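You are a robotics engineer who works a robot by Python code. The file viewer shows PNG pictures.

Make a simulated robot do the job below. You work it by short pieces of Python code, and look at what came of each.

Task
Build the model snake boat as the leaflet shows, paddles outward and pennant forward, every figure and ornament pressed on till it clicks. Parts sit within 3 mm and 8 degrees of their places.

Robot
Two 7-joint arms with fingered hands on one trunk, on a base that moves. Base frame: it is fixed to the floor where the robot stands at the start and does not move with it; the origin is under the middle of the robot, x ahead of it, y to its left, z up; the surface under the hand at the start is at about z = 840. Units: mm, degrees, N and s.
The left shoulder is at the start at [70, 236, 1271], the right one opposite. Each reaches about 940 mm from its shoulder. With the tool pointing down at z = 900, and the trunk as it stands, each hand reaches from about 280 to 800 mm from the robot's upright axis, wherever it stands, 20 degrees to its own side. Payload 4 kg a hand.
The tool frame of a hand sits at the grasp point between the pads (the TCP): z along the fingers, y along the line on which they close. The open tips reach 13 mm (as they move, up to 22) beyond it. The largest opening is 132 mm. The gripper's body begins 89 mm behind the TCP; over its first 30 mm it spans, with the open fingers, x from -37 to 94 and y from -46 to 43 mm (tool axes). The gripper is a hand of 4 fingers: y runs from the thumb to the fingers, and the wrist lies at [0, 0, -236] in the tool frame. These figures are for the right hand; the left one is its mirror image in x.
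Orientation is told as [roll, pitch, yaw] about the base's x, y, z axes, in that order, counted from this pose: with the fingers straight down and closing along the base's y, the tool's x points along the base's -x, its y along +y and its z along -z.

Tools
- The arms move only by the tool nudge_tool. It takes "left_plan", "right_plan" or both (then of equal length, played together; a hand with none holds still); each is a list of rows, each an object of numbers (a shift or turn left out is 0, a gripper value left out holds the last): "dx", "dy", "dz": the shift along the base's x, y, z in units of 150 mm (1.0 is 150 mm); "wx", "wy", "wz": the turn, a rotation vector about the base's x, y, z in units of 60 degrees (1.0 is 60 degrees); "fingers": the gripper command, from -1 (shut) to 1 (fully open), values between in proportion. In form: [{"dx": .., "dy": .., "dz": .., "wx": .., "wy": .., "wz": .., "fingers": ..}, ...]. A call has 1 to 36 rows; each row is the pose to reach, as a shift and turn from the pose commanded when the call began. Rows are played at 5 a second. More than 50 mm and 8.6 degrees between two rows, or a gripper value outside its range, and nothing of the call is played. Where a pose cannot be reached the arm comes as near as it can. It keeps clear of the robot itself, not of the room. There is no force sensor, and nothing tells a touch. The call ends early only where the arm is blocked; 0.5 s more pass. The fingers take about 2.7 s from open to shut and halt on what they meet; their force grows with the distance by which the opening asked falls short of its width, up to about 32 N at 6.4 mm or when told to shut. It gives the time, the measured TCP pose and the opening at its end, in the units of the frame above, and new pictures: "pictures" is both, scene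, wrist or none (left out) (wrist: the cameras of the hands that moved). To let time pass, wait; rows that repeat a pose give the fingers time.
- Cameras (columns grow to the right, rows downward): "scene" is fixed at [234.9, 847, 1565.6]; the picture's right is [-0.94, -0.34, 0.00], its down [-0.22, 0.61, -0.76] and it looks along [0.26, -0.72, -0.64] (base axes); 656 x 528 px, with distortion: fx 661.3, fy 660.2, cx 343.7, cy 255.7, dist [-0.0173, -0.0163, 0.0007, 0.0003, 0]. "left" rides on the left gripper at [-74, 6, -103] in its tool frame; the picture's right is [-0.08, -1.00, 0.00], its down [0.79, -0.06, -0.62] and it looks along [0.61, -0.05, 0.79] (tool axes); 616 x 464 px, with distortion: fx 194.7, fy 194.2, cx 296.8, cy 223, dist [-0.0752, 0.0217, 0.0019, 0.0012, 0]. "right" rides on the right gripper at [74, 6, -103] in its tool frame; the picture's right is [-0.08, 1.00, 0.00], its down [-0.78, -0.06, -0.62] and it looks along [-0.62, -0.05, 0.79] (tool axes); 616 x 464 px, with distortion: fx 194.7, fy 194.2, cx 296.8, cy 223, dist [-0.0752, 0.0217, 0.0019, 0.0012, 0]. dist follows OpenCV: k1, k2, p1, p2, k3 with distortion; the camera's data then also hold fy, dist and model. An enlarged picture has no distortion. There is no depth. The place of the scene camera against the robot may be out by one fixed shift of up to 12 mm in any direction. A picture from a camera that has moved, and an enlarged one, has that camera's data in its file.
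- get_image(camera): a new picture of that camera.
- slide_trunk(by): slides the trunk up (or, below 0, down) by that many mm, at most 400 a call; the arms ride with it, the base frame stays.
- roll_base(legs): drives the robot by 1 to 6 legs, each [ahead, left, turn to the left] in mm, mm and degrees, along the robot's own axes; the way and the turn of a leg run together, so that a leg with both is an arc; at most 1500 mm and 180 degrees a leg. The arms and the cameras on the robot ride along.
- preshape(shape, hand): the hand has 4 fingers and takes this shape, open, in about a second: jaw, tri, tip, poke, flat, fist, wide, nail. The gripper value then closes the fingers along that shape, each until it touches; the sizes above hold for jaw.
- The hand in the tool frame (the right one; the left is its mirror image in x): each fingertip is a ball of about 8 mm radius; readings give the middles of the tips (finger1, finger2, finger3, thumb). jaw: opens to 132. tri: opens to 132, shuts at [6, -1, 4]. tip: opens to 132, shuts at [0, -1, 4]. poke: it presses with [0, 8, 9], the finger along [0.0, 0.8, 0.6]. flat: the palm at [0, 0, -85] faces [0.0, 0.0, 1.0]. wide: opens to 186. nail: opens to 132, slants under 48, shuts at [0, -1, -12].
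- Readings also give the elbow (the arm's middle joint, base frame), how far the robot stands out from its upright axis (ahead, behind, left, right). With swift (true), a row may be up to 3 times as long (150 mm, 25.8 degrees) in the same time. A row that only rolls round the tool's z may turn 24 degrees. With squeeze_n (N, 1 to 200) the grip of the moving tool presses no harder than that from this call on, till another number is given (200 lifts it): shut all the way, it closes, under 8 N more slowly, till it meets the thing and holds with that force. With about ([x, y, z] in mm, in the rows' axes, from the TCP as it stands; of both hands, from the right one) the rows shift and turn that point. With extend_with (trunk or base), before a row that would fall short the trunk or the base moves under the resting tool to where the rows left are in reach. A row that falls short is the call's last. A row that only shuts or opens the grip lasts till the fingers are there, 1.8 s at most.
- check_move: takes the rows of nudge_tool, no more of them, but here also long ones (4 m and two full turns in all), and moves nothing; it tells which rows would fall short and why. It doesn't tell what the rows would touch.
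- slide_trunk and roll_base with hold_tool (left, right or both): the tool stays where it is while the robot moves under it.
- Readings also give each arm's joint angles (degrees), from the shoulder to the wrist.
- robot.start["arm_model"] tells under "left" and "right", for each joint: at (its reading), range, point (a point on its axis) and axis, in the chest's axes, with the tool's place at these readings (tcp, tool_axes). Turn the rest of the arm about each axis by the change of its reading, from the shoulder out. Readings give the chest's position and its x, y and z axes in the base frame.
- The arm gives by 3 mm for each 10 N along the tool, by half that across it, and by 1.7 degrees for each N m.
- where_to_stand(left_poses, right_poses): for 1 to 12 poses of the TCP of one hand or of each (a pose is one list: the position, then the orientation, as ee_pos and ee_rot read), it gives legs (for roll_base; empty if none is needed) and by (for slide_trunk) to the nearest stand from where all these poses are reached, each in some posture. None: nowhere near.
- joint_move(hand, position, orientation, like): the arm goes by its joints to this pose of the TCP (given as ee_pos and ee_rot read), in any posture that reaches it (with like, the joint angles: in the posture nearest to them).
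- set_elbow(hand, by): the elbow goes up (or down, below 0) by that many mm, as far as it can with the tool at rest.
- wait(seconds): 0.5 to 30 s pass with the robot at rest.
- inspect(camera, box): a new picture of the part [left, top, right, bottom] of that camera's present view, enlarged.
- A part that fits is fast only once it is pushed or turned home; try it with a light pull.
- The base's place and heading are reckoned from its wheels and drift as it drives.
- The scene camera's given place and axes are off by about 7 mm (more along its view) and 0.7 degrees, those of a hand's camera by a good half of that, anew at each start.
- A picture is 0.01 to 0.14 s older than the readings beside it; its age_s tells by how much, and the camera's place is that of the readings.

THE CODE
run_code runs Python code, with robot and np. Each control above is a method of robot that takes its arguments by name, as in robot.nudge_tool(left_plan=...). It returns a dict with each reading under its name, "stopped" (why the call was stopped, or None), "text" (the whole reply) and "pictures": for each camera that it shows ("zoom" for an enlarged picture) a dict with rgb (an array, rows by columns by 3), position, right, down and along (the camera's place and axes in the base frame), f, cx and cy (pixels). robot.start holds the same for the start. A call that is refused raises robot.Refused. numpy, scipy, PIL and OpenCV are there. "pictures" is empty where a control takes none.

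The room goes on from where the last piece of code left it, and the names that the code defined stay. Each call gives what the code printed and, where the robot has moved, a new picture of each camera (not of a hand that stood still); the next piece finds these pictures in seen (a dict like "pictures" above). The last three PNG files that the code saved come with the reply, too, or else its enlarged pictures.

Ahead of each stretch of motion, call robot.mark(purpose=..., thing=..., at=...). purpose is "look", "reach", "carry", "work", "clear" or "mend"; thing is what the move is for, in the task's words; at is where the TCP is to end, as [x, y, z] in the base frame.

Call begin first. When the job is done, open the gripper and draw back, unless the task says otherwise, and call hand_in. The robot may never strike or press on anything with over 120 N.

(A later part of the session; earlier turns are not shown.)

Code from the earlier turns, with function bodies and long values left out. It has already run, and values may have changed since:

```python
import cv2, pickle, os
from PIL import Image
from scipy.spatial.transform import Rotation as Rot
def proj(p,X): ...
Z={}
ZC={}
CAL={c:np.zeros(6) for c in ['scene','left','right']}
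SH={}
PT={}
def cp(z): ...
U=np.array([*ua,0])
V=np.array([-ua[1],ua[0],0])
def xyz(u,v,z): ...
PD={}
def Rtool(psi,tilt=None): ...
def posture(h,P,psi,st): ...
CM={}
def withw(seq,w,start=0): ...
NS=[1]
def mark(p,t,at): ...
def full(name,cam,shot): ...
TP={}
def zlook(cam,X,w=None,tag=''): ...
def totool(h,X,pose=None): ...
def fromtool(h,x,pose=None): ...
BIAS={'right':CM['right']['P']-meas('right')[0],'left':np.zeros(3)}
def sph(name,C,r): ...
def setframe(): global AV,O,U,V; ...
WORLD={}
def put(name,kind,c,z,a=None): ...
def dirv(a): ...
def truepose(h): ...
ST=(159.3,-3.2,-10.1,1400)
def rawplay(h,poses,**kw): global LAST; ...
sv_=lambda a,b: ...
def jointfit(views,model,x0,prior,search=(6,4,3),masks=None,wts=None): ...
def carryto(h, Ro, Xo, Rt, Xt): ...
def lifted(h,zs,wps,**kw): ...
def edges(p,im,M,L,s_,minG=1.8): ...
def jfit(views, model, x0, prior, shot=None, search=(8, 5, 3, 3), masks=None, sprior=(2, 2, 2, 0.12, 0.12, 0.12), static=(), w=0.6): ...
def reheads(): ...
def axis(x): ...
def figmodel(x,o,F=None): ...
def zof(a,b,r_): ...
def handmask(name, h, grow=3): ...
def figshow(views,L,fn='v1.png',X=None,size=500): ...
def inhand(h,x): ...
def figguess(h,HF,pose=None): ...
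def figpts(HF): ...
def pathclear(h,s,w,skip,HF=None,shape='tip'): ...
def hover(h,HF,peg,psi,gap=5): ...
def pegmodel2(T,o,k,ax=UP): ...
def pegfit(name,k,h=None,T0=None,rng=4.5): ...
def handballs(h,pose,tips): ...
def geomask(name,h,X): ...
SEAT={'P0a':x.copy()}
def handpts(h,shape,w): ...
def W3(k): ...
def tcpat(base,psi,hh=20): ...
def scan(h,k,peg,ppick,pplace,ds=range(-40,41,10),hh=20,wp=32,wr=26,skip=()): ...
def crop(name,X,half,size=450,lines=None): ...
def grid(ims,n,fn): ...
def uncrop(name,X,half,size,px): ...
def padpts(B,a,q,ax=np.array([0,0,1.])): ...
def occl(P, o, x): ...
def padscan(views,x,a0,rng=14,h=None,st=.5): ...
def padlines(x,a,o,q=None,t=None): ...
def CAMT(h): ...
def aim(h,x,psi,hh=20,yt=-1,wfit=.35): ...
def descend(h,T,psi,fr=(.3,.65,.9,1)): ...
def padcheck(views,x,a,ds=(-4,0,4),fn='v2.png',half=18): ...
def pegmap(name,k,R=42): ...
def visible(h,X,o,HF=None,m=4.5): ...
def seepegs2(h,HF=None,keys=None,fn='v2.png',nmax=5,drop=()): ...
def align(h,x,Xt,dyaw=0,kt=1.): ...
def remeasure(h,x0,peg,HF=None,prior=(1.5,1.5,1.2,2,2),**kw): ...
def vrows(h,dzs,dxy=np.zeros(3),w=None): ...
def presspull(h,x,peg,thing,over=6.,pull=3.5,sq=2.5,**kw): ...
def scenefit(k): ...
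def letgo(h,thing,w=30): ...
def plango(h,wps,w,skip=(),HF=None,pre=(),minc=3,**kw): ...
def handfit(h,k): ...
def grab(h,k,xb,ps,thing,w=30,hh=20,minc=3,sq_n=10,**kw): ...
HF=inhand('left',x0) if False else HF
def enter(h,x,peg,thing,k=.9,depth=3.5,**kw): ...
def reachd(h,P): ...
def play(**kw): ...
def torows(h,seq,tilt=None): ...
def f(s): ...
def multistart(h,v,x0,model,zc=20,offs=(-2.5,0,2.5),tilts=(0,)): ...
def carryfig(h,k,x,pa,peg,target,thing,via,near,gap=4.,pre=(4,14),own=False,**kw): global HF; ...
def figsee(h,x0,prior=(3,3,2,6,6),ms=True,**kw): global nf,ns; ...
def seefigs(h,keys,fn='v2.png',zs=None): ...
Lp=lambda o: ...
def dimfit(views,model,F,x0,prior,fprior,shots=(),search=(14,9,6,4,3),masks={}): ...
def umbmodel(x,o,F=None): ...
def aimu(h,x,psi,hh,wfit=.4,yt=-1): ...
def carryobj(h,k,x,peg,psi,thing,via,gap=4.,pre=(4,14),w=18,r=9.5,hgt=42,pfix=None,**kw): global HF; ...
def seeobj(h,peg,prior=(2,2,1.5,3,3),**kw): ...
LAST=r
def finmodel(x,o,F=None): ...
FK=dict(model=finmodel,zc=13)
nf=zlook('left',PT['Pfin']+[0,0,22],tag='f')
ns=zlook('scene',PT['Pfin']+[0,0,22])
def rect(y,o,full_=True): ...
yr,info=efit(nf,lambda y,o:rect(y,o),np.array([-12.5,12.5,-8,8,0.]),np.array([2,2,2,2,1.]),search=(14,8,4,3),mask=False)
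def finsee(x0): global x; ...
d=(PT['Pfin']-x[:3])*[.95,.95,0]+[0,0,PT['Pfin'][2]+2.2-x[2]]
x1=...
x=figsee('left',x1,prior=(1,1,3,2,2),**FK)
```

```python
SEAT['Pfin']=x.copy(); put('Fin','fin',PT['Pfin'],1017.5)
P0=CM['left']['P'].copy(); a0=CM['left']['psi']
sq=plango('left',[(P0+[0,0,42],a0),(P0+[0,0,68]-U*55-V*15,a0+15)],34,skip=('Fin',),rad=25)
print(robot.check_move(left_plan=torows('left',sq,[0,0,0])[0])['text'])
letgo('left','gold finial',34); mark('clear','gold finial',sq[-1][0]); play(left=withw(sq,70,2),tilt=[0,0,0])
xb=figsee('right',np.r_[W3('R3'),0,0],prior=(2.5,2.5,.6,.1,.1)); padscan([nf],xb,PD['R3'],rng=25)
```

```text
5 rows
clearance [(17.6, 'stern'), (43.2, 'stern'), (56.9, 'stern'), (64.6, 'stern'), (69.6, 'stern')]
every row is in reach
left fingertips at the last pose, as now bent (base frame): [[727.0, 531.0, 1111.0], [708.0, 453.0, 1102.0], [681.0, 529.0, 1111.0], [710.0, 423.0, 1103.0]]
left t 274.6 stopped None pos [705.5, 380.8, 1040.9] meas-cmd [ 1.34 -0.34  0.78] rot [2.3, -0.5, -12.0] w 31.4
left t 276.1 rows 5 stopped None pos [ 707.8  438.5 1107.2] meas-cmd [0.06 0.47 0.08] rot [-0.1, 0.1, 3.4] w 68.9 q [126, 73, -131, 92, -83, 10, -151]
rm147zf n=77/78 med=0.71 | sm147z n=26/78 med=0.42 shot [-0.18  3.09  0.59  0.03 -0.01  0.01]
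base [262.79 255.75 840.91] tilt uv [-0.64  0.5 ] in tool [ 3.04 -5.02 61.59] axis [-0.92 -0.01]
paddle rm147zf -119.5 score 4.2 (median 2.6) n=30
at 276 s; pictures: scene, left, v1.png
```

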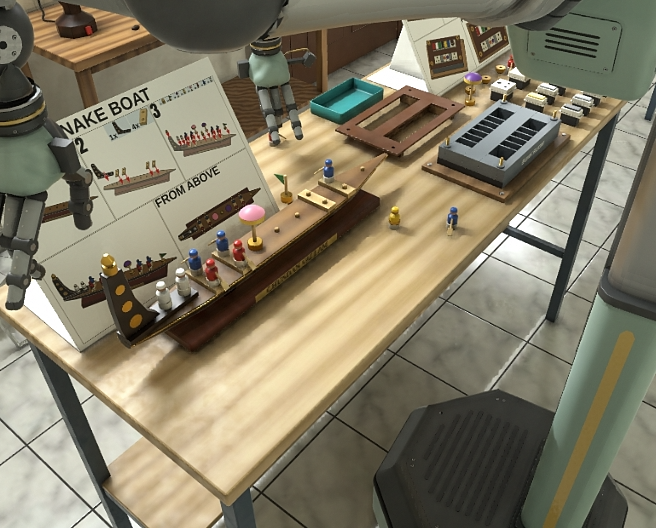

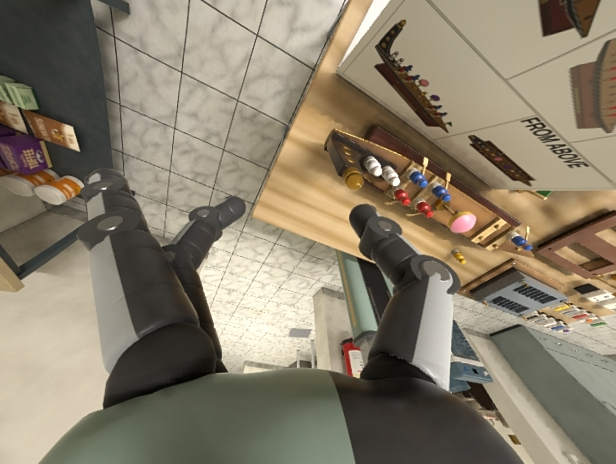

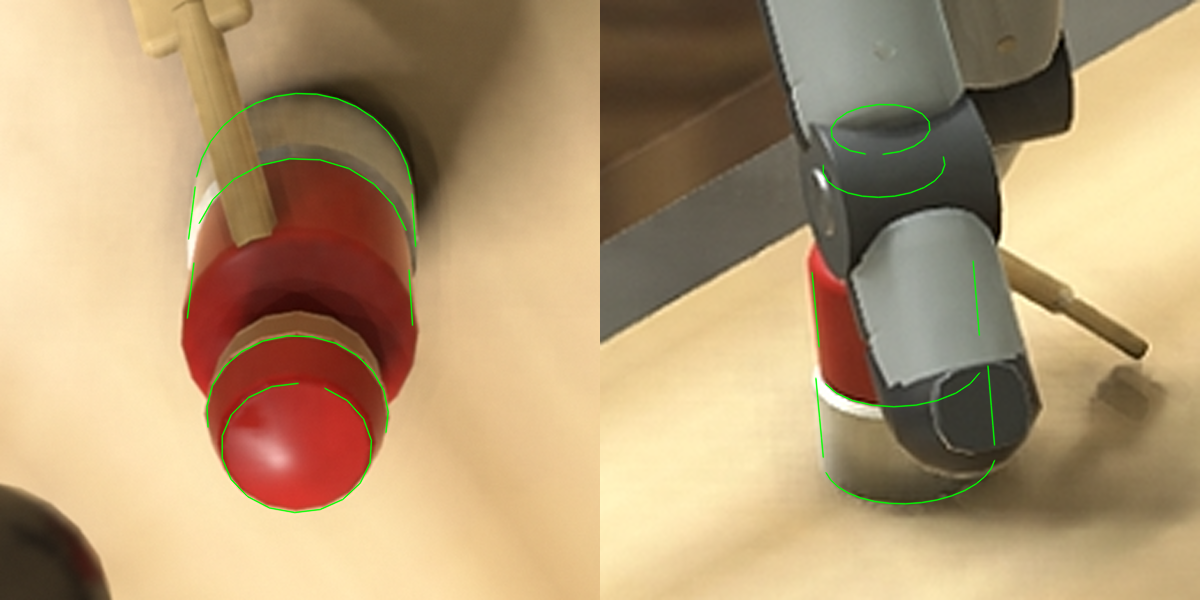

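```python
def tipcheck(h,fn='v2.png'):
    pose=truepose(h); n=zlook(h,fromtool(h,[0,-1,4],pose),w=130,tag='tips'); t=np.array(LAST[h+'_fingertips'])
    L=[sph(n,fromtool(h,t[1],pose),7.5),sph(n,fromtool(h,t[3],pose),9.7)]; p=cp(n); im=Z[n]['rgb'].copy()
    for a in L: cv2.polylines(im,[np.round(proj(p,a)*16).astype(np.int32)],True,(0,255,0),1,cv2.LINE_AA,4)
    print(h,'camera in tool',totool(h,p['position'],pose),t[[1,3]]); return im
a=tipcheck('right'); Image.fromarray(cv2.resize(a,None,fx=1.8,fy=1.8,interpolation=cv2.INTER_CUBIC)).save('v2.png'); print(CAL, LAST['right_ee_pos'],CM['right']['P'])
```

```text
right camera in tool [  75.22    3.23 -101.67] [[  0.4  24.7   5.5]
 [  1.1 -26.    4.2]]
{'scene': array([ -4.42,   6.97, -13.08,  -0.58,   0.39,  -0.18]), 'left': array([ 0.54, -1.03,  1.26, -0.31, -0.34, -0.13]), 'right': array([-1.03, -0.64, -0.43, -0.07, -0.  ,  0.04]), 'g0': array([ 1.07, -1.25,  0.12, -0.01, -0.01,  0.16])} [767.1, -225.1, 901.9] [ 770.16 -225.73  900.14]
at 276 s; pictures: v2.png
```

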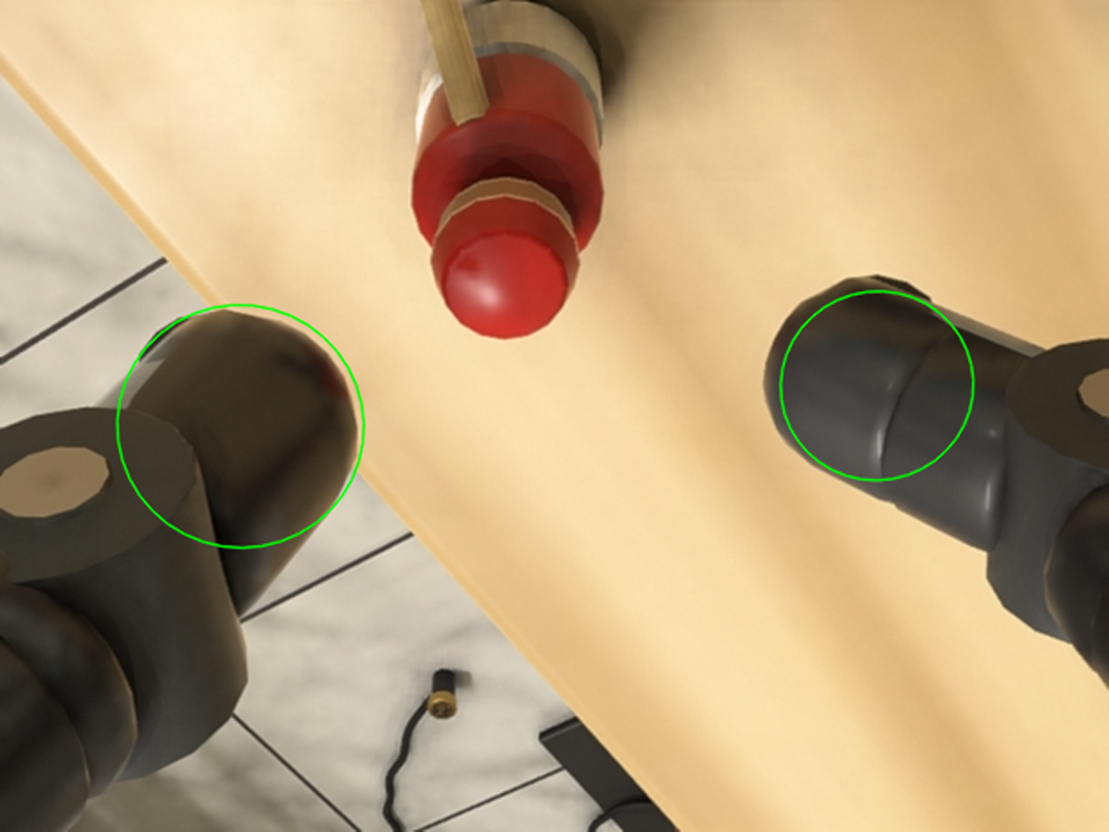

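```python
MNT={}
for h in('left','right'):
    t=[];Rs=[]
    for sh,pose in TP.items():
        if sh[0]==h[0] and sh in Z and sh[1]=='m':
            p=Z[sh]; cp(sh); t.append((np.array(p['position'])-pose[0])@pose[1]); Rs.append(pose[1].T@p['_R'])
    t=np.array(t); Rm=Rot.from_matrix(Rs).mean(); print(h,len(t),t.mean(0),t.std(0),np.median(t,0),(Rm.inv()*Rot.from_matrix(Rs)).as_rotvec(degrees=True).std(0)); MNT[h]=(t.mean(0),Rm.as_matrix())
_truepose0=truepose
def truepose(h):
    sh=h[0]+'m%d'%NS[0]; cp(sh); p=Z[sh]; R=p['_R']@MNT[h][1].T; c=np.array(p['position']); P=c-R@MNT[h][0]
    s=SH.get(sh,np.zeros(6)); Rs=Rot.from_rotvec(np.radians(s[3:])).as_matrix(); return c+s[:3]+Rs@(P-c),Rs@R
a=tipcheck('right'); full('lm%d'%NS[0],'left','lm%d'%NS[0]); b=tipcheck('left'); Image.fromarray(np.hstack([a,b])).save('v2.png')
print(totool('right',xb[:3],truepose('right')),truepose('right')[0])
```

```text
left 88 [ -74.27    5.54 -102.57] [1.   1.05 0.74] [ -74.25    5.34 -102.52] [0.08 0.08 0.09]
right 18 [  73.7     5.58 -102.91] [0.95 0.77 0.86] [  73.64    5.89 -102.95] [0.06 0.08 0.09]
right camera in tool [  74.55    4.61 -102.86] [[  0.4  24.7   5.5]
 [  1.1 -26.    4.2]]
left camera in tool [ -74.35    5.01 -100.95] [[ -0.1  43.1   5.9]
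 [ -0.6 -44.1   3.1]]
[ 2.28 -3.74 60.36] [ 767.21 -223.34  901.28]
at 276 s; pictures: v2.png
```

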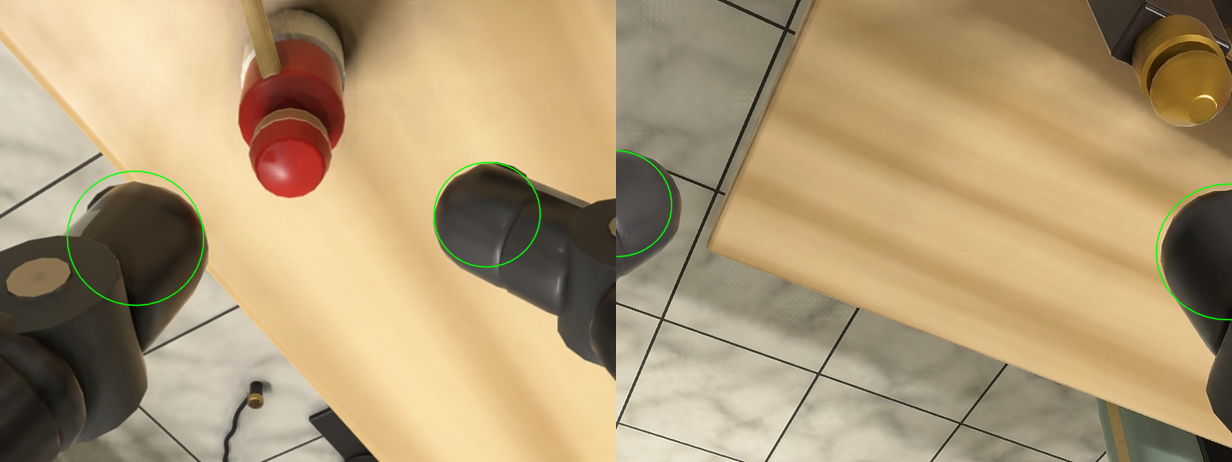

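```python
PD['R3']=-119.5; WORLD['R3']['a']=-119.5
x=grab('right','R3',xb,43,'red rower',w=32,hh=20.6); pa=padscan([nf],x,-119.5)
```

```text
in tool [ 2.28 -3.74 60.36] -> [ 2.24 -3.74 60.44]
clearance [(96.2, 'leaf'), (97.4, 'leaf'), (97.4, 'leaf'), (95.1, 'frame')]
right t 279.6 rows 1 stopped None pos [ 767.4 -229.7  865.1] meas-cmd [-2.99 -0.55  0.51] rot [0.1, 0.0, 43.2] w 15.0 q [80, 2, -127, 43, -56, 19, -4]
[[23.0, 93.1, -3.5], [0.7, 13.2, 4.5], [-23.5, 89.1, -2.7], [0.1, -17.5, 2.9]]
rm149zf n=61/78 med=0.48 | sm149z n=0/78 med=-1.00 shot [-0.24  1.62 -0.48  0.01  0.    0.01]
base [263.61 256.17 840.92] tilt uv [-1.96 -0.82] in tool [-0.79 -0.79 23.73] axis [-1.15  1.72]
paddle rm149zf -120.0 score 5.7 (median 3.2) n=24
at 280 s; pictures: scene, right, v1.png
```

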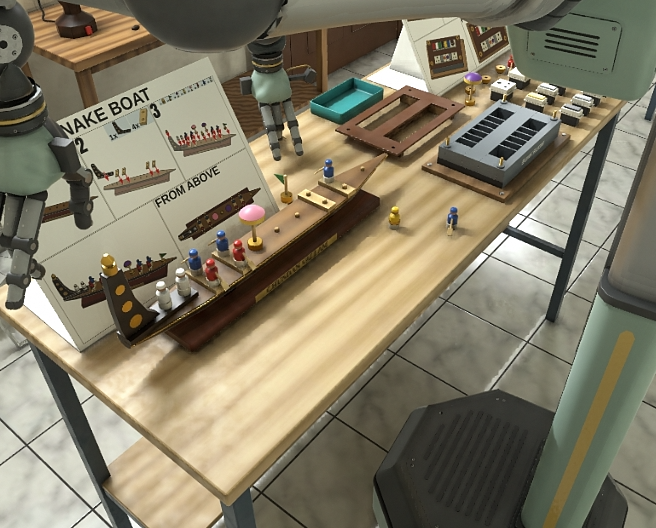

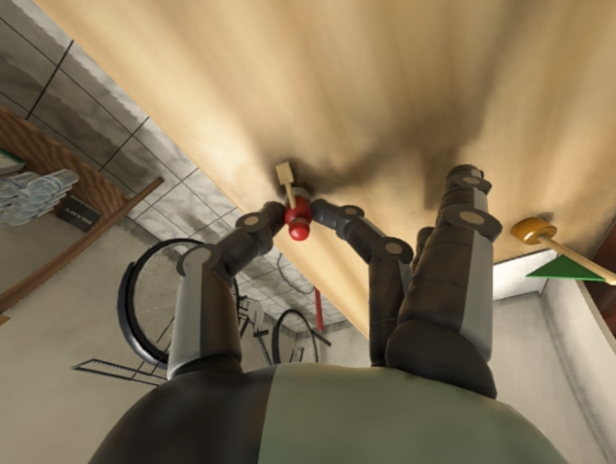

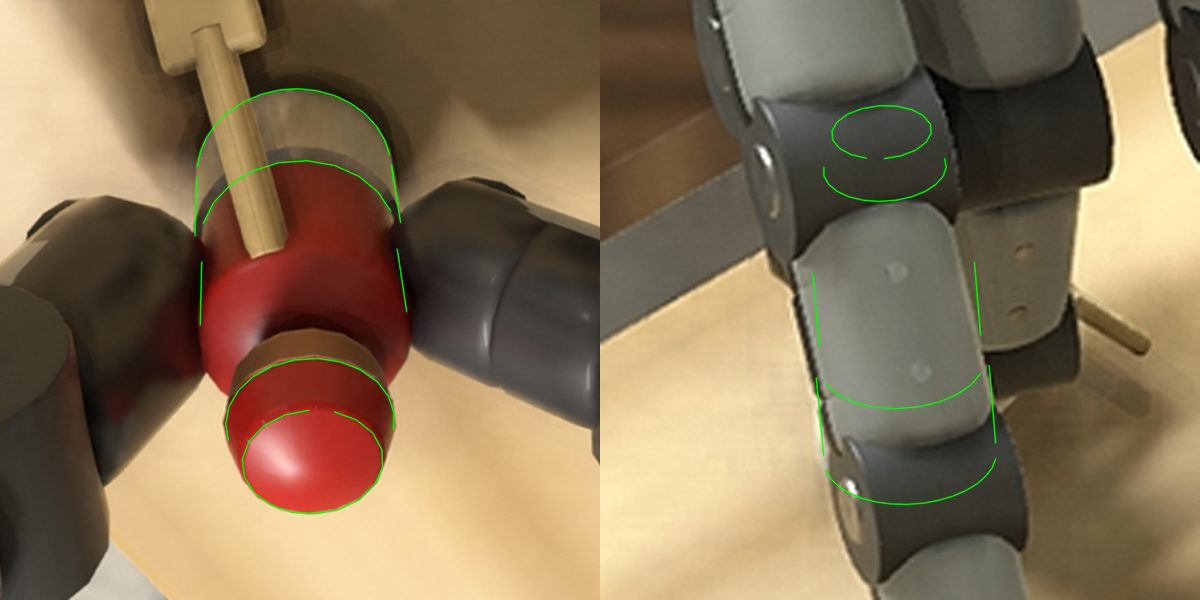

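```python
PENR=zlook('right',W3('pen')+[0,0,30],w=150,tag='pen')
x=carryfig('right','R3',x,-120,'P4n',AV+180,'red rower',lambda P0,a0,H,ps:[(P0+[0,0,70]-V*15,a0-5),(xyz(215,60,995),-5),(H+[0,0,38]+U*10,ps)],-30)
pa=padscan([nf,ns],x,AV+180)
```

```text
psi -35.65287181599615
15 rows
clearance [(98.0, 'tray'), (98.7, 'leaf'), (96.6, 'leaf'), (77.8, 'pen'), (69.8, 'pen'), (58.2, 'leaf'), (43.6, 'Bl1'), (31.3, 'Bl1'), (27.2, 'Bl1'), (31.9, 'Bl1'), (28.8, 'Bl1'), (14.6, 'Bl1'), (13.5, 'Bl1'), (15.0, 'Bl1'), (9.5, 'C')]
right t 283.7 rows 15 stopped None pos [545.5 -35.  942.7] meas-cmd [-1.6   0.8   1.59] rot [-0.3, -0.1, -35.6] w 14.9 q [87, 3, -113, 102, -68, -8, 124]
joint shift [-0.3 -0.5 -1.1]
localize rm150 [ 0.21 -0.37 -1.06 -0.04  0.07  0.05] res {'P3n': [1.1, 1.1], 'P3f': [-1.0, -0.4], 'Pyel': [-0.2, -0.7]}
rm150zf n=57/78 med=0.70 | sm150z n=63/78 med=0.37 | pegs [ 1.1  1.   0.1 -0.1 -0.1 -0.2] shot [-0.18 -0.46 -1.11 -0.03 -0.01  0.04]
base [155.96 -17.02 918.99] tilt uv [-4.22  1.73] in tool [-1.21 -1.45 22.16] axis [-0.55  4.35]
off peg uv [0.73 0.93 4.84]
paddle rm150zf 151.1 score 3.8 (median 2.4) n=25
paddle sm150z 153.1 score 4.7 (median 2.8) n=40
at 284 s; pictures: scene, right, v2.png, v1.png
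```

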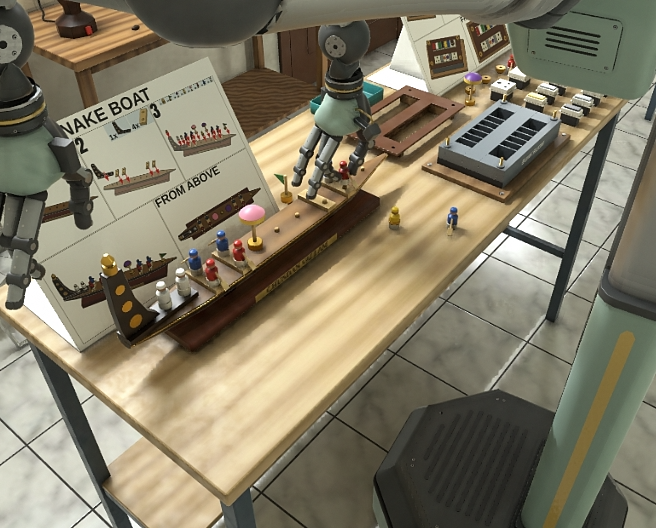

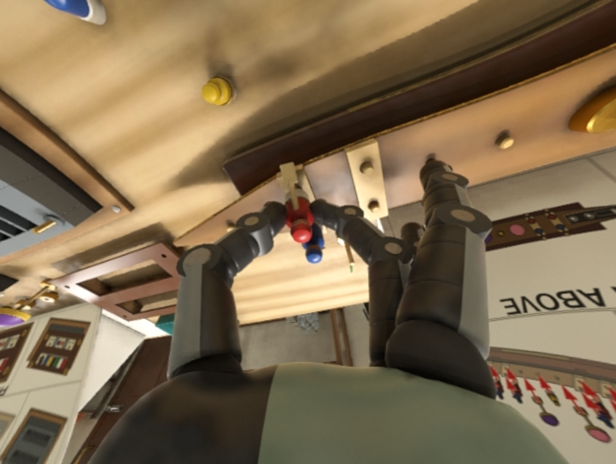

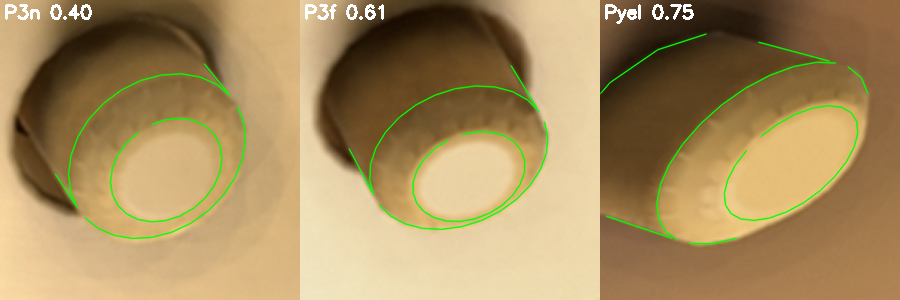

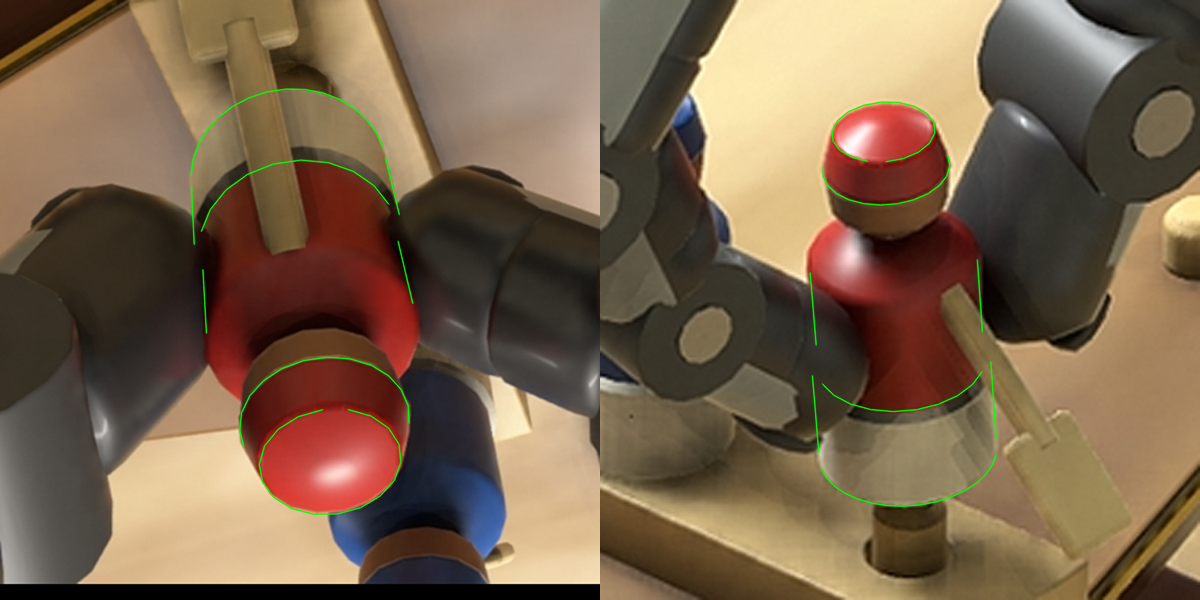

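```python
print(LAST['right_fingertips'])
x0=align('right',x,PT['P4n']+[0,0,2.4],dyaw=9)
x=remeasure('right',x0,'P4n',HF); pa=padscan([nf,ns],x,AV+180); print(LAST['right_fingertips'])
```

```text
[[22.4, 80.6, 3.1], [0.7, 13.2, 4.5], [-23.5, 80.1, 2.8], [0.1, -17.5, 2.9]]
right t 284.9 stopped None pos [542.9, -35.5, 940.5] meas-cmd [-2.31  0.85  1.79] rot [4.5, -0.3, -26.9] w 14.9
joint shift [ 0.3  0.5 -1.5]
localize rm151 [ 0.4   0.26 -1.5   0.04  0.01  0.03] res {'P3n': [-0.3, 0.3], 'Ppen': [0.3, -0.2], 'Pyel': [0.1, -0.2]}
rm151zf n=56/78 med=0.41 | sm151z n=60/78 med=0.35 | pegs [-0.   0.3  0.2 -0.1  0.  -0.2] shot [ 0.34  0.19 -1.57  0.05 -0.02  0.05]
base [154.54 -18.11 916.8 ] tilt uv [0.17 0.29] in tool [-1.27 -1.49 22.3 ] axis [-0.73  4.36]
off peg uv [-0.69 -0.16  2.65]
paddle rm151zf 160.1 score 3.5 (median 2.3) n=23
paddle sm151z 161.6 score 5.0 (median 3.6) n=40
[[22.4, 80.6, 3.1], [0.7, 13.2, 4.5], [-23.5, 80.1, 2.8], [0.1, -17.5, 2.9]]
at 285 s; pictures: scene, right, v2.png, v1.png
```

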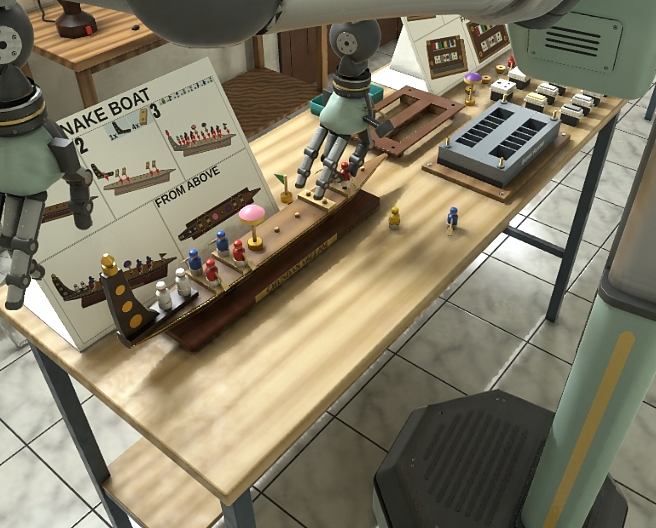

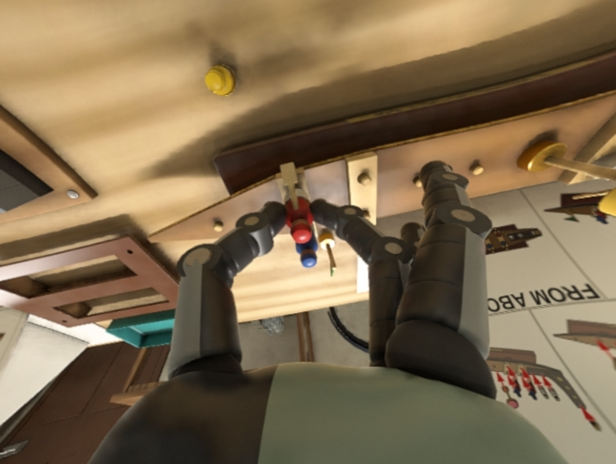

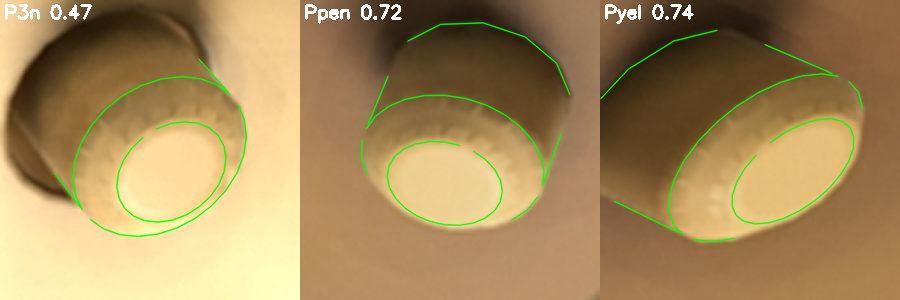

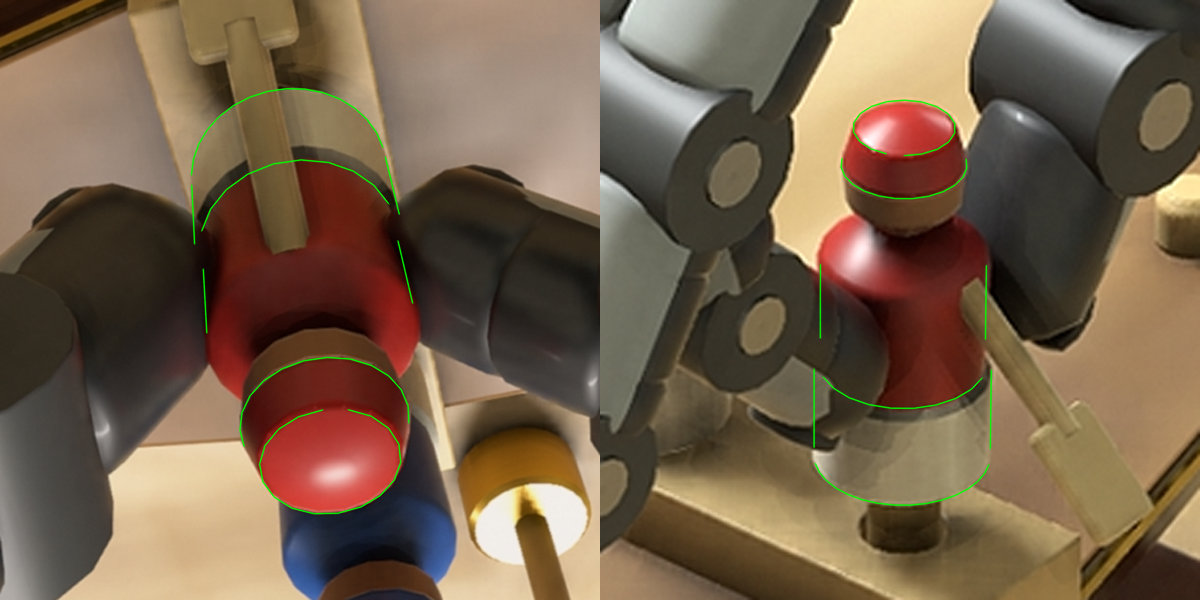

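```python
x=enter('right',x,'P4n','red rower',k=.9)
if PT['P4n'][2]-x[2]>2: x=presspull('right',x,'P4n','red rower',over=5.5); padscan([nf,ns],x,AV+180)
```

```text
right t 285.7 stopped None pos [543.0, -37.0, 932.4] meas-cmd [-2.15 -0.01 -0.16] rot [4.5, -0.3, -27.0] w 14.9
rm152zf n=57/78 med=0.42 | sm152z n=63/78 med=0.46 shot [-0.07  0.45 -0.88  0.   -0.03  0.  ]
base [155.21 -17.91 910.18] tilt uv [0.09 0.41] in tool [-1.31 -1.47 22.33] axis [-0.71  4.36]
depth 4.0
right t 286.8 stopped None pos [542.6, -35.2, 926.9] meas-cmd [-2.55  1.79  2.87] rot [4.5, -0.4, -26.9] w 15.6
rm153zf n=53/78 med=0.48 | sm153z n=54/78 med=0.35 shot [-0.62 -0.09  0.01 -0.   -0.02 -0.  ]
base [155.43 -17.88 907.14] tilt uv [0.34 0.97] in tool [-1.2  -1.33 20.19] axis [-1.38  4.32]
pressed depth 7.0 [[22.4, 80.6, 3.1], [0.7, 13.2, 4.5], [-23.5, 80.1, 2.8], [-0.3, -15.5, 1.8]]
right t 288.1 stopped None pos [543.0, -36.6, 933.0] meas-cmd [-2.15  0.39 -0.03] rot [4.5, -0.3, -26.8] w 14.7
rm154zf n=62/78 med=0.53 | sm154z n=62/78 med=0.45 shot [ 1.06 -0.78 -0.27 -0.   -0.04 -0.  ]
base [155.32 -17.86 907.15] tilt uv [0.6  0.81] in tool [-1.84 -2.   25.71] axis [-1.22  4.05]
pulled: rise 0.01 HOLDS
paddle rm154zf 162.6 score 3.7 (median 2.3) n=23
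paddle sm154z 162.1 score 6.1 (median 3.4) n=40
at 288 s; pictures: scene, right, v3.png, v1.png
```

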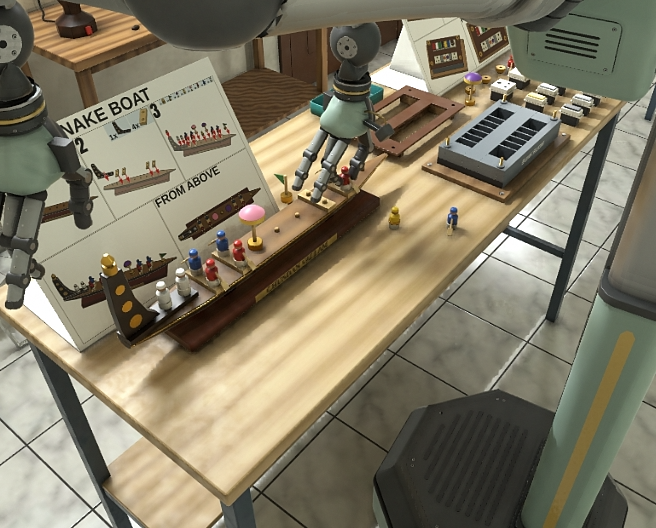

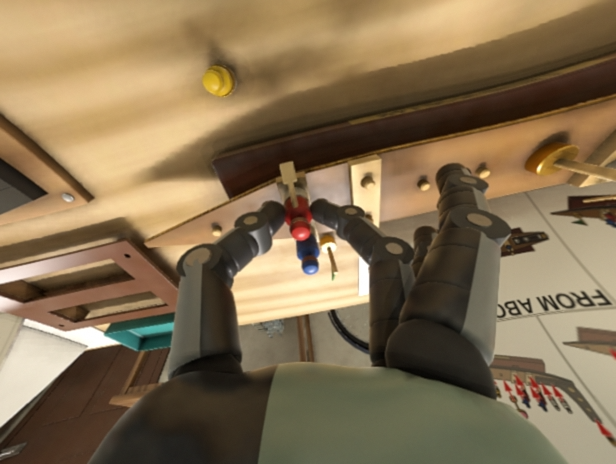

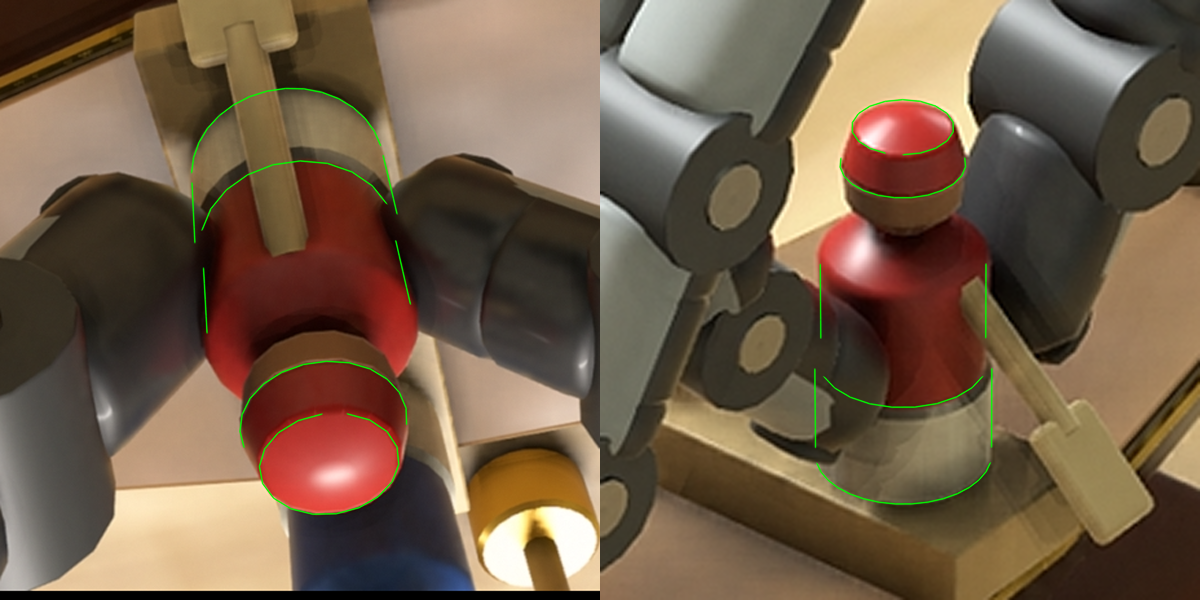

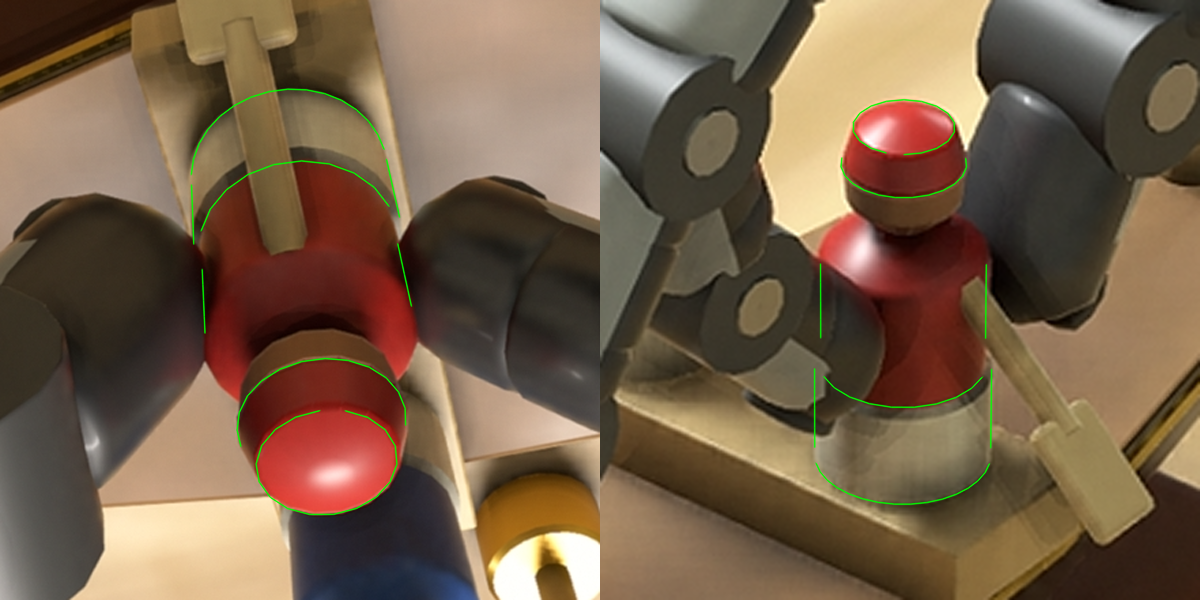

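```python
SEAT['P4n']=x.copy(); put('R3','fig',PT['P4n'],907.1,AV+180)
x4,v4=scenefit('Bl4'); PD['Bl4']=padscan([v4],x4,94)[0]; put('Bl4','fig',x4,840.7,PD['Bl4'])
scan('right','Bl4','P3f',PD['Bl4'],-18.85,ds=(-40,-35,-30,-25,-20,-10,0,10,20,30),wr=30)
for p_ in(60,80,120): print(posture('right',tcpat(W3('Bl4'),p_),p_,ST))
```

```text
Bl4 [ 253.18 -183.12  841.34] [-0.39 -0.16] sm154zBl4 n=76/78 med=0.40 shot 
paddle sm154zBl4 93.0 score 7.5 (median 4.0) n=40
Bl4 P3f -40 [(63.6, 'swbox'), (66.0, 'Y')] [(10.5, 'D'), (13.3, 'R3')]
Bl4 P3f -35 [(62.0, 'swbox'), (62.7, 'Y')] [(11.1, 'D'), (12.0, 'Bl1')]
Bl4 P3f -30 [(59.7, 'Y'), (61.7, 'swbox')] [(9.3, 'Bl1'), (11.8, 'D')]
Bl4 P3f -25 [(55.7, 'Y'), (61.7, 'swbox')] [(7.1, 'Bl1'), (12.2, 'D')]
Bl4 P3f -20 [(51.7, 'Y'), (61.9, 'swbox')] [(5.3, 'Bl1'), (12.6, 'D')]
Bl4 P3f -10 [(45.1, 'Y'), (60.1, 'swbox')] [(5.2, 'Bl1'), (12.9, 'D')]
Bl4 P3f 0 [(41.3, 'Y'), (60.4, 'swbox')] [(4.3, 'Bl1'), (12.9, 'D')]
Bl4 P3f 10 [(41.3, 'Y'), (53.2, 'swplate')] [(5.3, 'Bl1'), (12.7, 'D')]
Bl4 P3f 20 [(38.9, 'swplate'), (41.8, 'Y')] [(5.2, 'Bl1'), (12.2, 'D')]
Bl4 P3f 30 [(26.7, 'swplate'), (41.0, 'Y')] [(9.2, 'Bl1'), (11.6, 'D')]
(array([  72.4 ,    2.85, -126.8 ,  121.91,  -65.98,  -34.19,   47.3 ]), np.float64(18.015592814286634))
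(array([  72.39,    2.91, -126.81,  121.95,  -65.98,  -34.23,   27.29]), np.float64(18.015875687298504))
(array([  72.39,    3.06, -126.81,  122.  ,  -65.97,  -34.27,  -12.82]), np.float64(18.033428739511564))
at 288 s; pictures: 997_zoom.png
```

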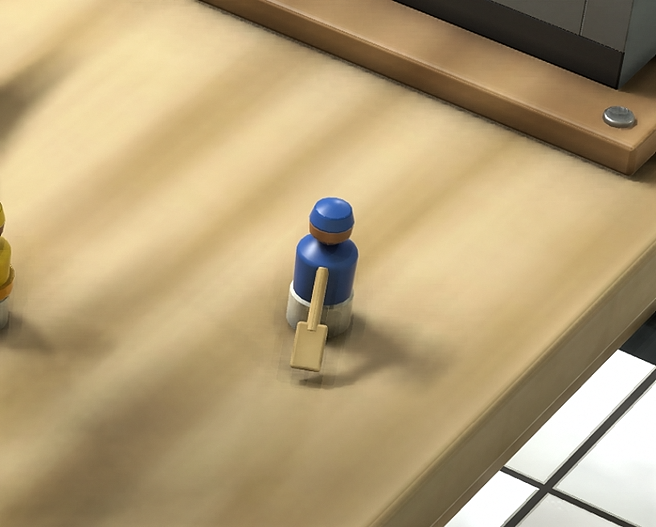

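```python
ps=PD['Bl4']-31; G=tcpat(W3('Bl4'),ps,21.3)+BIAS['right']; P0=CM['right']['P']; a0=CM['right']['psi']
sq=plango('right',[(P0+[0,0,52],a0),(xyz(215,-110,965),a0+55),(G+[0,0,70]-U*8+V*12,ps-5),(G+[0,0,35],ps)],32,skip=('P4n',),rad=28)
print([round(reachd('right',q[0])) for q in sq]); print(robot.check_move(right_plan=torows('right',sq,[0,0,0])[0])['text'])
letgo('right','red rower',32)
mark('reach','blue rower',G); play(right=sq,tilt=[0,0,0])
print(LAST['right_fingertips'])
xb=figsee('right',np.r_[W3('Bl4'),0,0],prior=(1.5,1.5,.4,.1,.1)); padscan([nf,ns],xb,PD['Bl4'])
```

```text
14 rows
clearance [(9.3, 'R3'), (18.3, 'R3'), (22.2, 'R3'), (30.1, 'R3'), (44.1, 'R3'), (57.5, 'R3'), (69.2, 'R3'), (68.2, 'Y'), (68.7, 'Y'), (67.9, 'Bl4'), (52.0, 'Bl4'), (36.0, 'Bl4'), (18.8, 'Bl4'), (11.5, 'Bl4')]
[466, 447, 432, 420, 408, 396, 384, 373, 363, 354, 347, 343, 349, 355]
every row is in reach
right fingertips at the last pose, as now bent (base frame): [[266.0, -54.0, 903.0], [343.0, -69.0, 896.0], [287.0, -14.0, 903.0], [371.0, -84.0, 897.0]]
right t 289.8 stopped None pos [542.2, -35.8, 934.2] meas-cmd [-2.95  1.19  0.17] rot [4.5, -0.3, -26.8] w 30.4
right t 293.0 rows 14 stopped None pos [355.4 -75.4 901.7] meas-cmd [-2.3   0.43  1.4 ] rot [0.3, 0.0, 62.0] w 30.5 q [85, -4, -129, 129, -61, -27, 55]
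[[22.7, 101.8, -12.5], [-0.1, 24.2, 4.2], [-22.6, 103.2, -12.0], [0.4, -26.2, 3.8]]
rm156zf n=77/78 med=0.65 | sm156z n=76/78 med=0.39 shot [ 2.97  1.36 -0.84  0.01 -0.02 -0.01]
base [ 253.78 -182.82  840.77] tilt uv [0.18 0.1 ] in tool [ 1.41  0.11 60.15] axis [0.09 0.04]
paddle rm156zf 94.0 score 4.8 (median 3.4) n=29
paddle sm156z 93.0 score 8.4 (median 4.3) n=40
at 293 s; pictures: scene, right, v1.png
```

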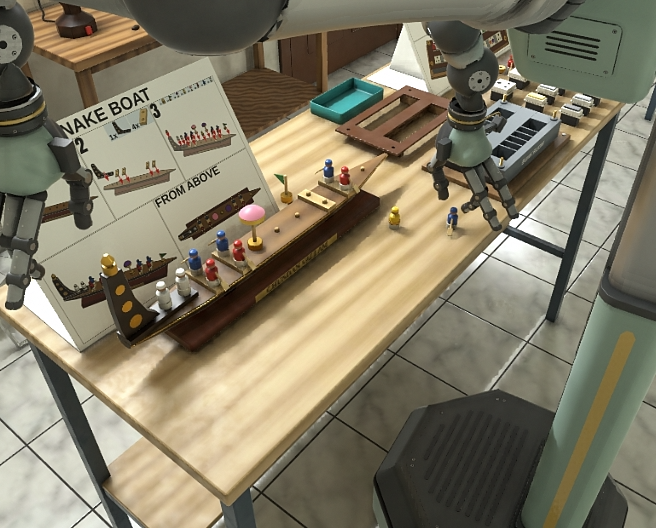

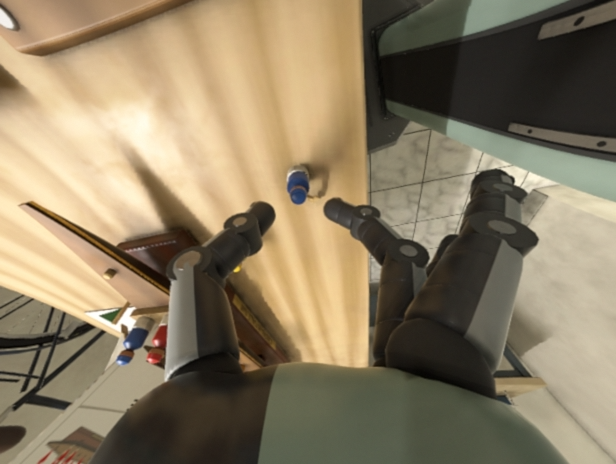

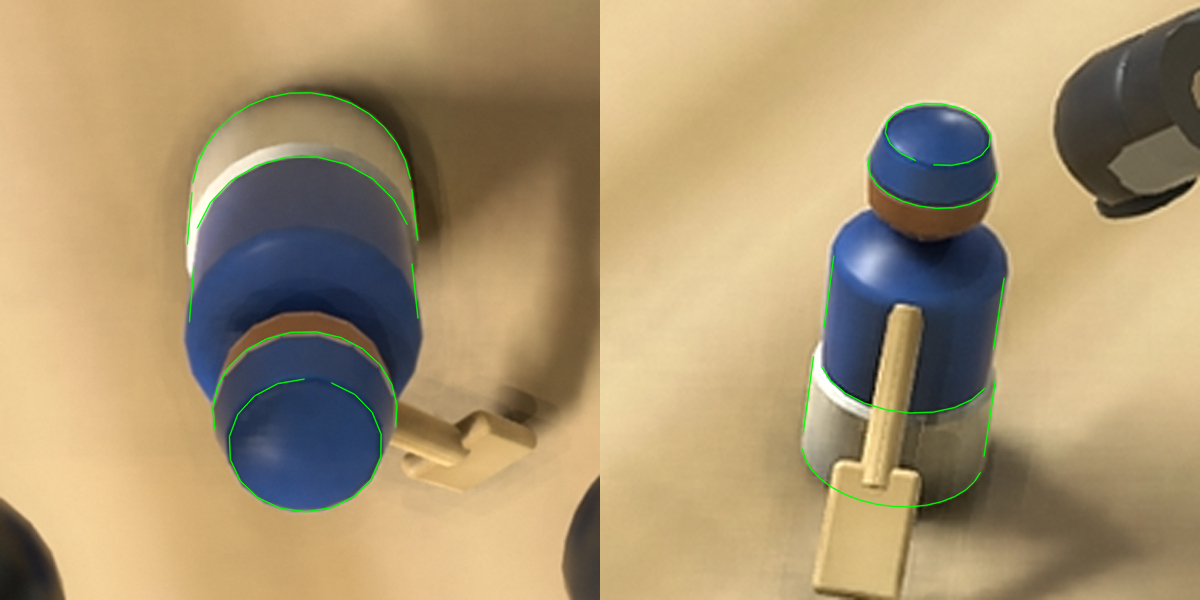

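```python
x=grab('right','Bl4',xb,ps,'blue rower',w=31,hh=21.4); pa=padscan([nf,ns],x,93.5)
```

```text
in tool [ 1.41  0.11 60.15] -> [ 1.29  0.1  60.42]
clearance [(65.1, 'Y'), (63.5, 'Y'), (61.3, 'Y'), (60.8, 'Y')]
right t 295.7 rows 1 stopped None pos [353.8 -77.  867.2] meas-cmd [-2.21 -0.7   1.62] rot [0.2, 0.1, 61.8] w 13.5 q [80, -2, -132, 124, -59, -31, 50]
[[22.3, 94.7, -6.6], [1.1, 13.9, 4.7], [-22.7, 94.6, -4.9], [-0.1, -16.3, 3.9]]
rm158zf n=63/78 med=0.60 | sm158z n=66/78 med=0.45 shot [ 1.49 -2.25 -1.89  0.05 -0.03 -0.01]
base [ 255.61 -182.41  841.04] tilt uv [-0.55 -3.8 ] in tool [-0.12 -0.42 24.07] axis [-0.1   3.95]
paddle rm158zf 86.5 score 5.1 (median 3.3) n=12
paddle sm158z 91.0 score 8.4 (median 4.3) n=40
at 296 s; pictures: scene, right, v1.png
```

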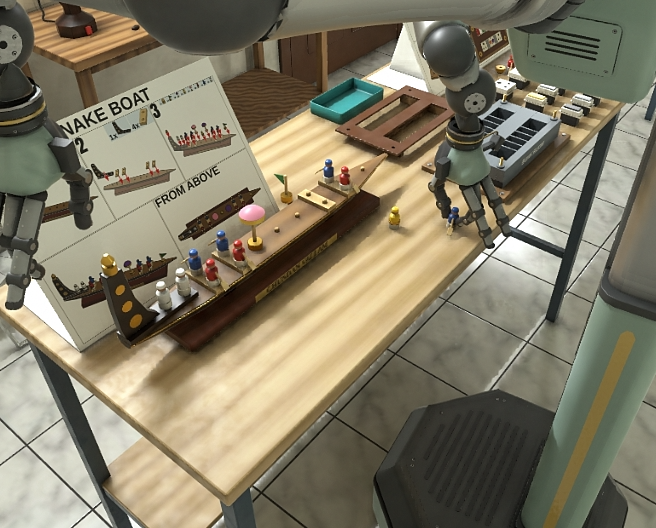

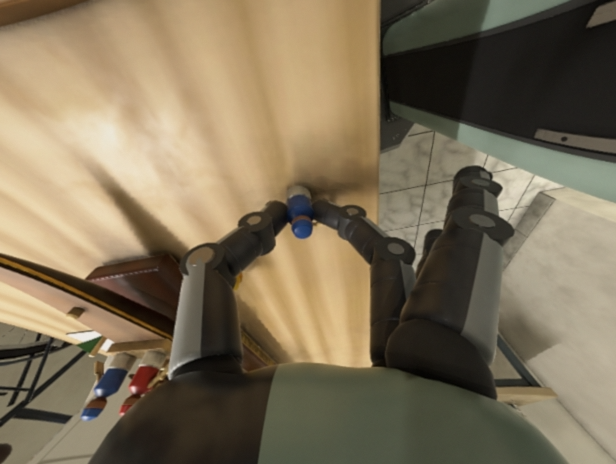

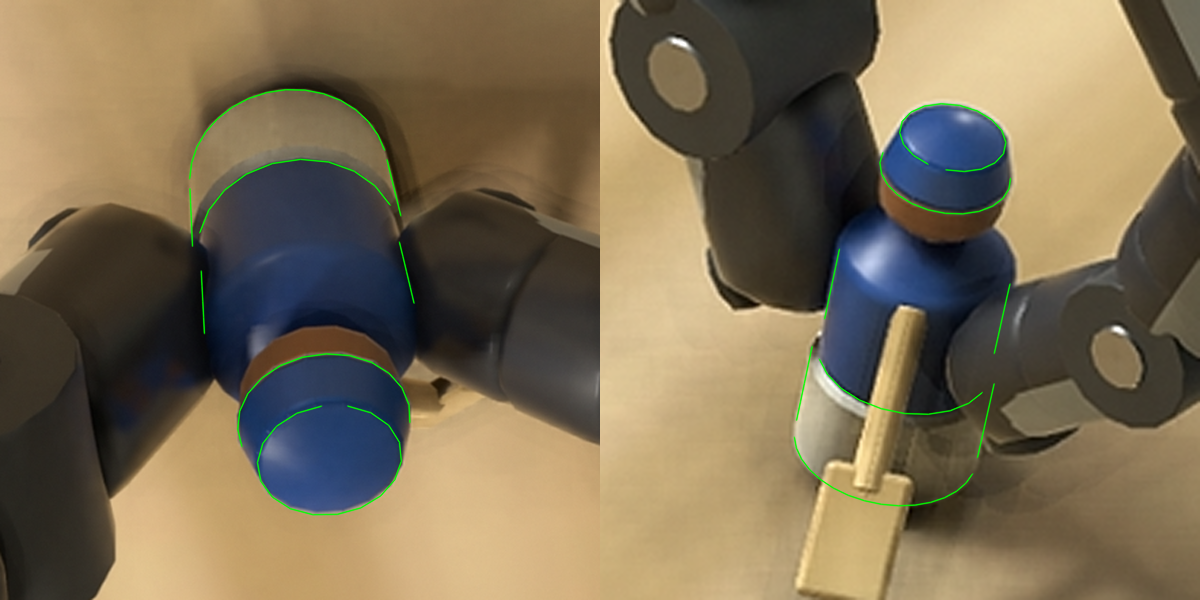

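```python
def carry2(h,k,x,peg,psi,thing,via,gap=4.,pre=(4,14),w=18,r=9.5,hgt=42):
    global HF
    HF=inhand(h,x); HF['r']=r; HF['h']=hgt
    tl=np.cross(Rtool(psi)@HF['ax'],[0,0,1.]); Rf=Rot.from_rotvec(tl).as_matrix()@Rtool(psi); H=PT[peg]+[0,0,gap]-Rf@HF['p']+BIAS[h]
    WORLD.pop(k,None); sq=plango(h,via(CM[h]['P'].copy(),CM[h]['psi'],H,psi)+[(H,psi)],w,skip=(peg,),HF=HF,pre=pre,wmax=8.2)
    mark('carry',thing,H); play(**{h:sq},tilt=np.degrees(tl))
BIAS['right']=np.array([2.0,-0.3,-0.4])
psi=AV-(91-CM['right']['psi'])
carry2('right','Bl4',x,'P3f',psi,'blue rower',lambda P0,a0,H,ps:[(P0+[0,0,62]+V*10,a0-8),(xyz(140,-85,988),a0-70),(H+[0,0,42]-U*6-V*10,ps)])
seepegs2('right',HF,drop=('P3f',)); x=seeobj('right','P3f'); pa=padscan([nf,ns],x,AV); padcheck([nf,ns],x,AV,fn='v3.png')
```

```text
18 rows
clearance [(62.6, 'Y'), (65.3, 'Y'), (69.0, 'Y'), (72.9, 'Y'), (61.6, 'Y'), (51.7, 'Y'), (48.1, 'Y'), (51.9, 'Y'), (59.9, 'Y'), (55.4, 'R3'), (50.6, 'R3'), (42.7, 'R3'), (33.0, 'R3'), (28.3, 'R3'), (28.8, 'R3'), (32.9, 'R3'), (20.7, 'Bl1'), (9.4, 'D')]
right t 299.7 rows 18 stopped None pos [594.4   1.7 941.5] meas-cmd [-2.28 -0.47  0.05] rot [3.9, -0.1, -47.7] w 13.1 q [84, -1, -109, 92, -68, -9, 129]
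joint shift [-0.5  0.9 -0.7]
localize rm159 [-0.34  0.99 -0.66 -0.03  0.02 -0.02] res {'P3n': [0.4, -0.7], 'Ppur': [0.1, 0.6], 'Pyel': [-0.2, -0.2], 'Ppen': [-0.2, 0.2]}
rm159zf n=65/78 med=0.39 | sm159z n=66/78 med=0.39 | pegs [ 0.6 -0.9  0.   0.1 -0.7 -0.2  0.  -0.2] shot [-0.4   0.85 -0.48  0.01  0.01 -0.  ]
base [100.36  17.52 917.08] tilt uv [-0.1   0.12] in tool [ 0.08 -0.34 23.9 ] axis [-0.19  4.05]
off peg uv [ 0.18 -0.53  3.28]
paddle rm159zf -27.4 score 6.3 (median 3.4) n=6
paddle sm159z -15.9 score 3.5 (median 3.2) n=34
at 300 s; pictures: scene, right, v2.png, v1.png, v3.png
```

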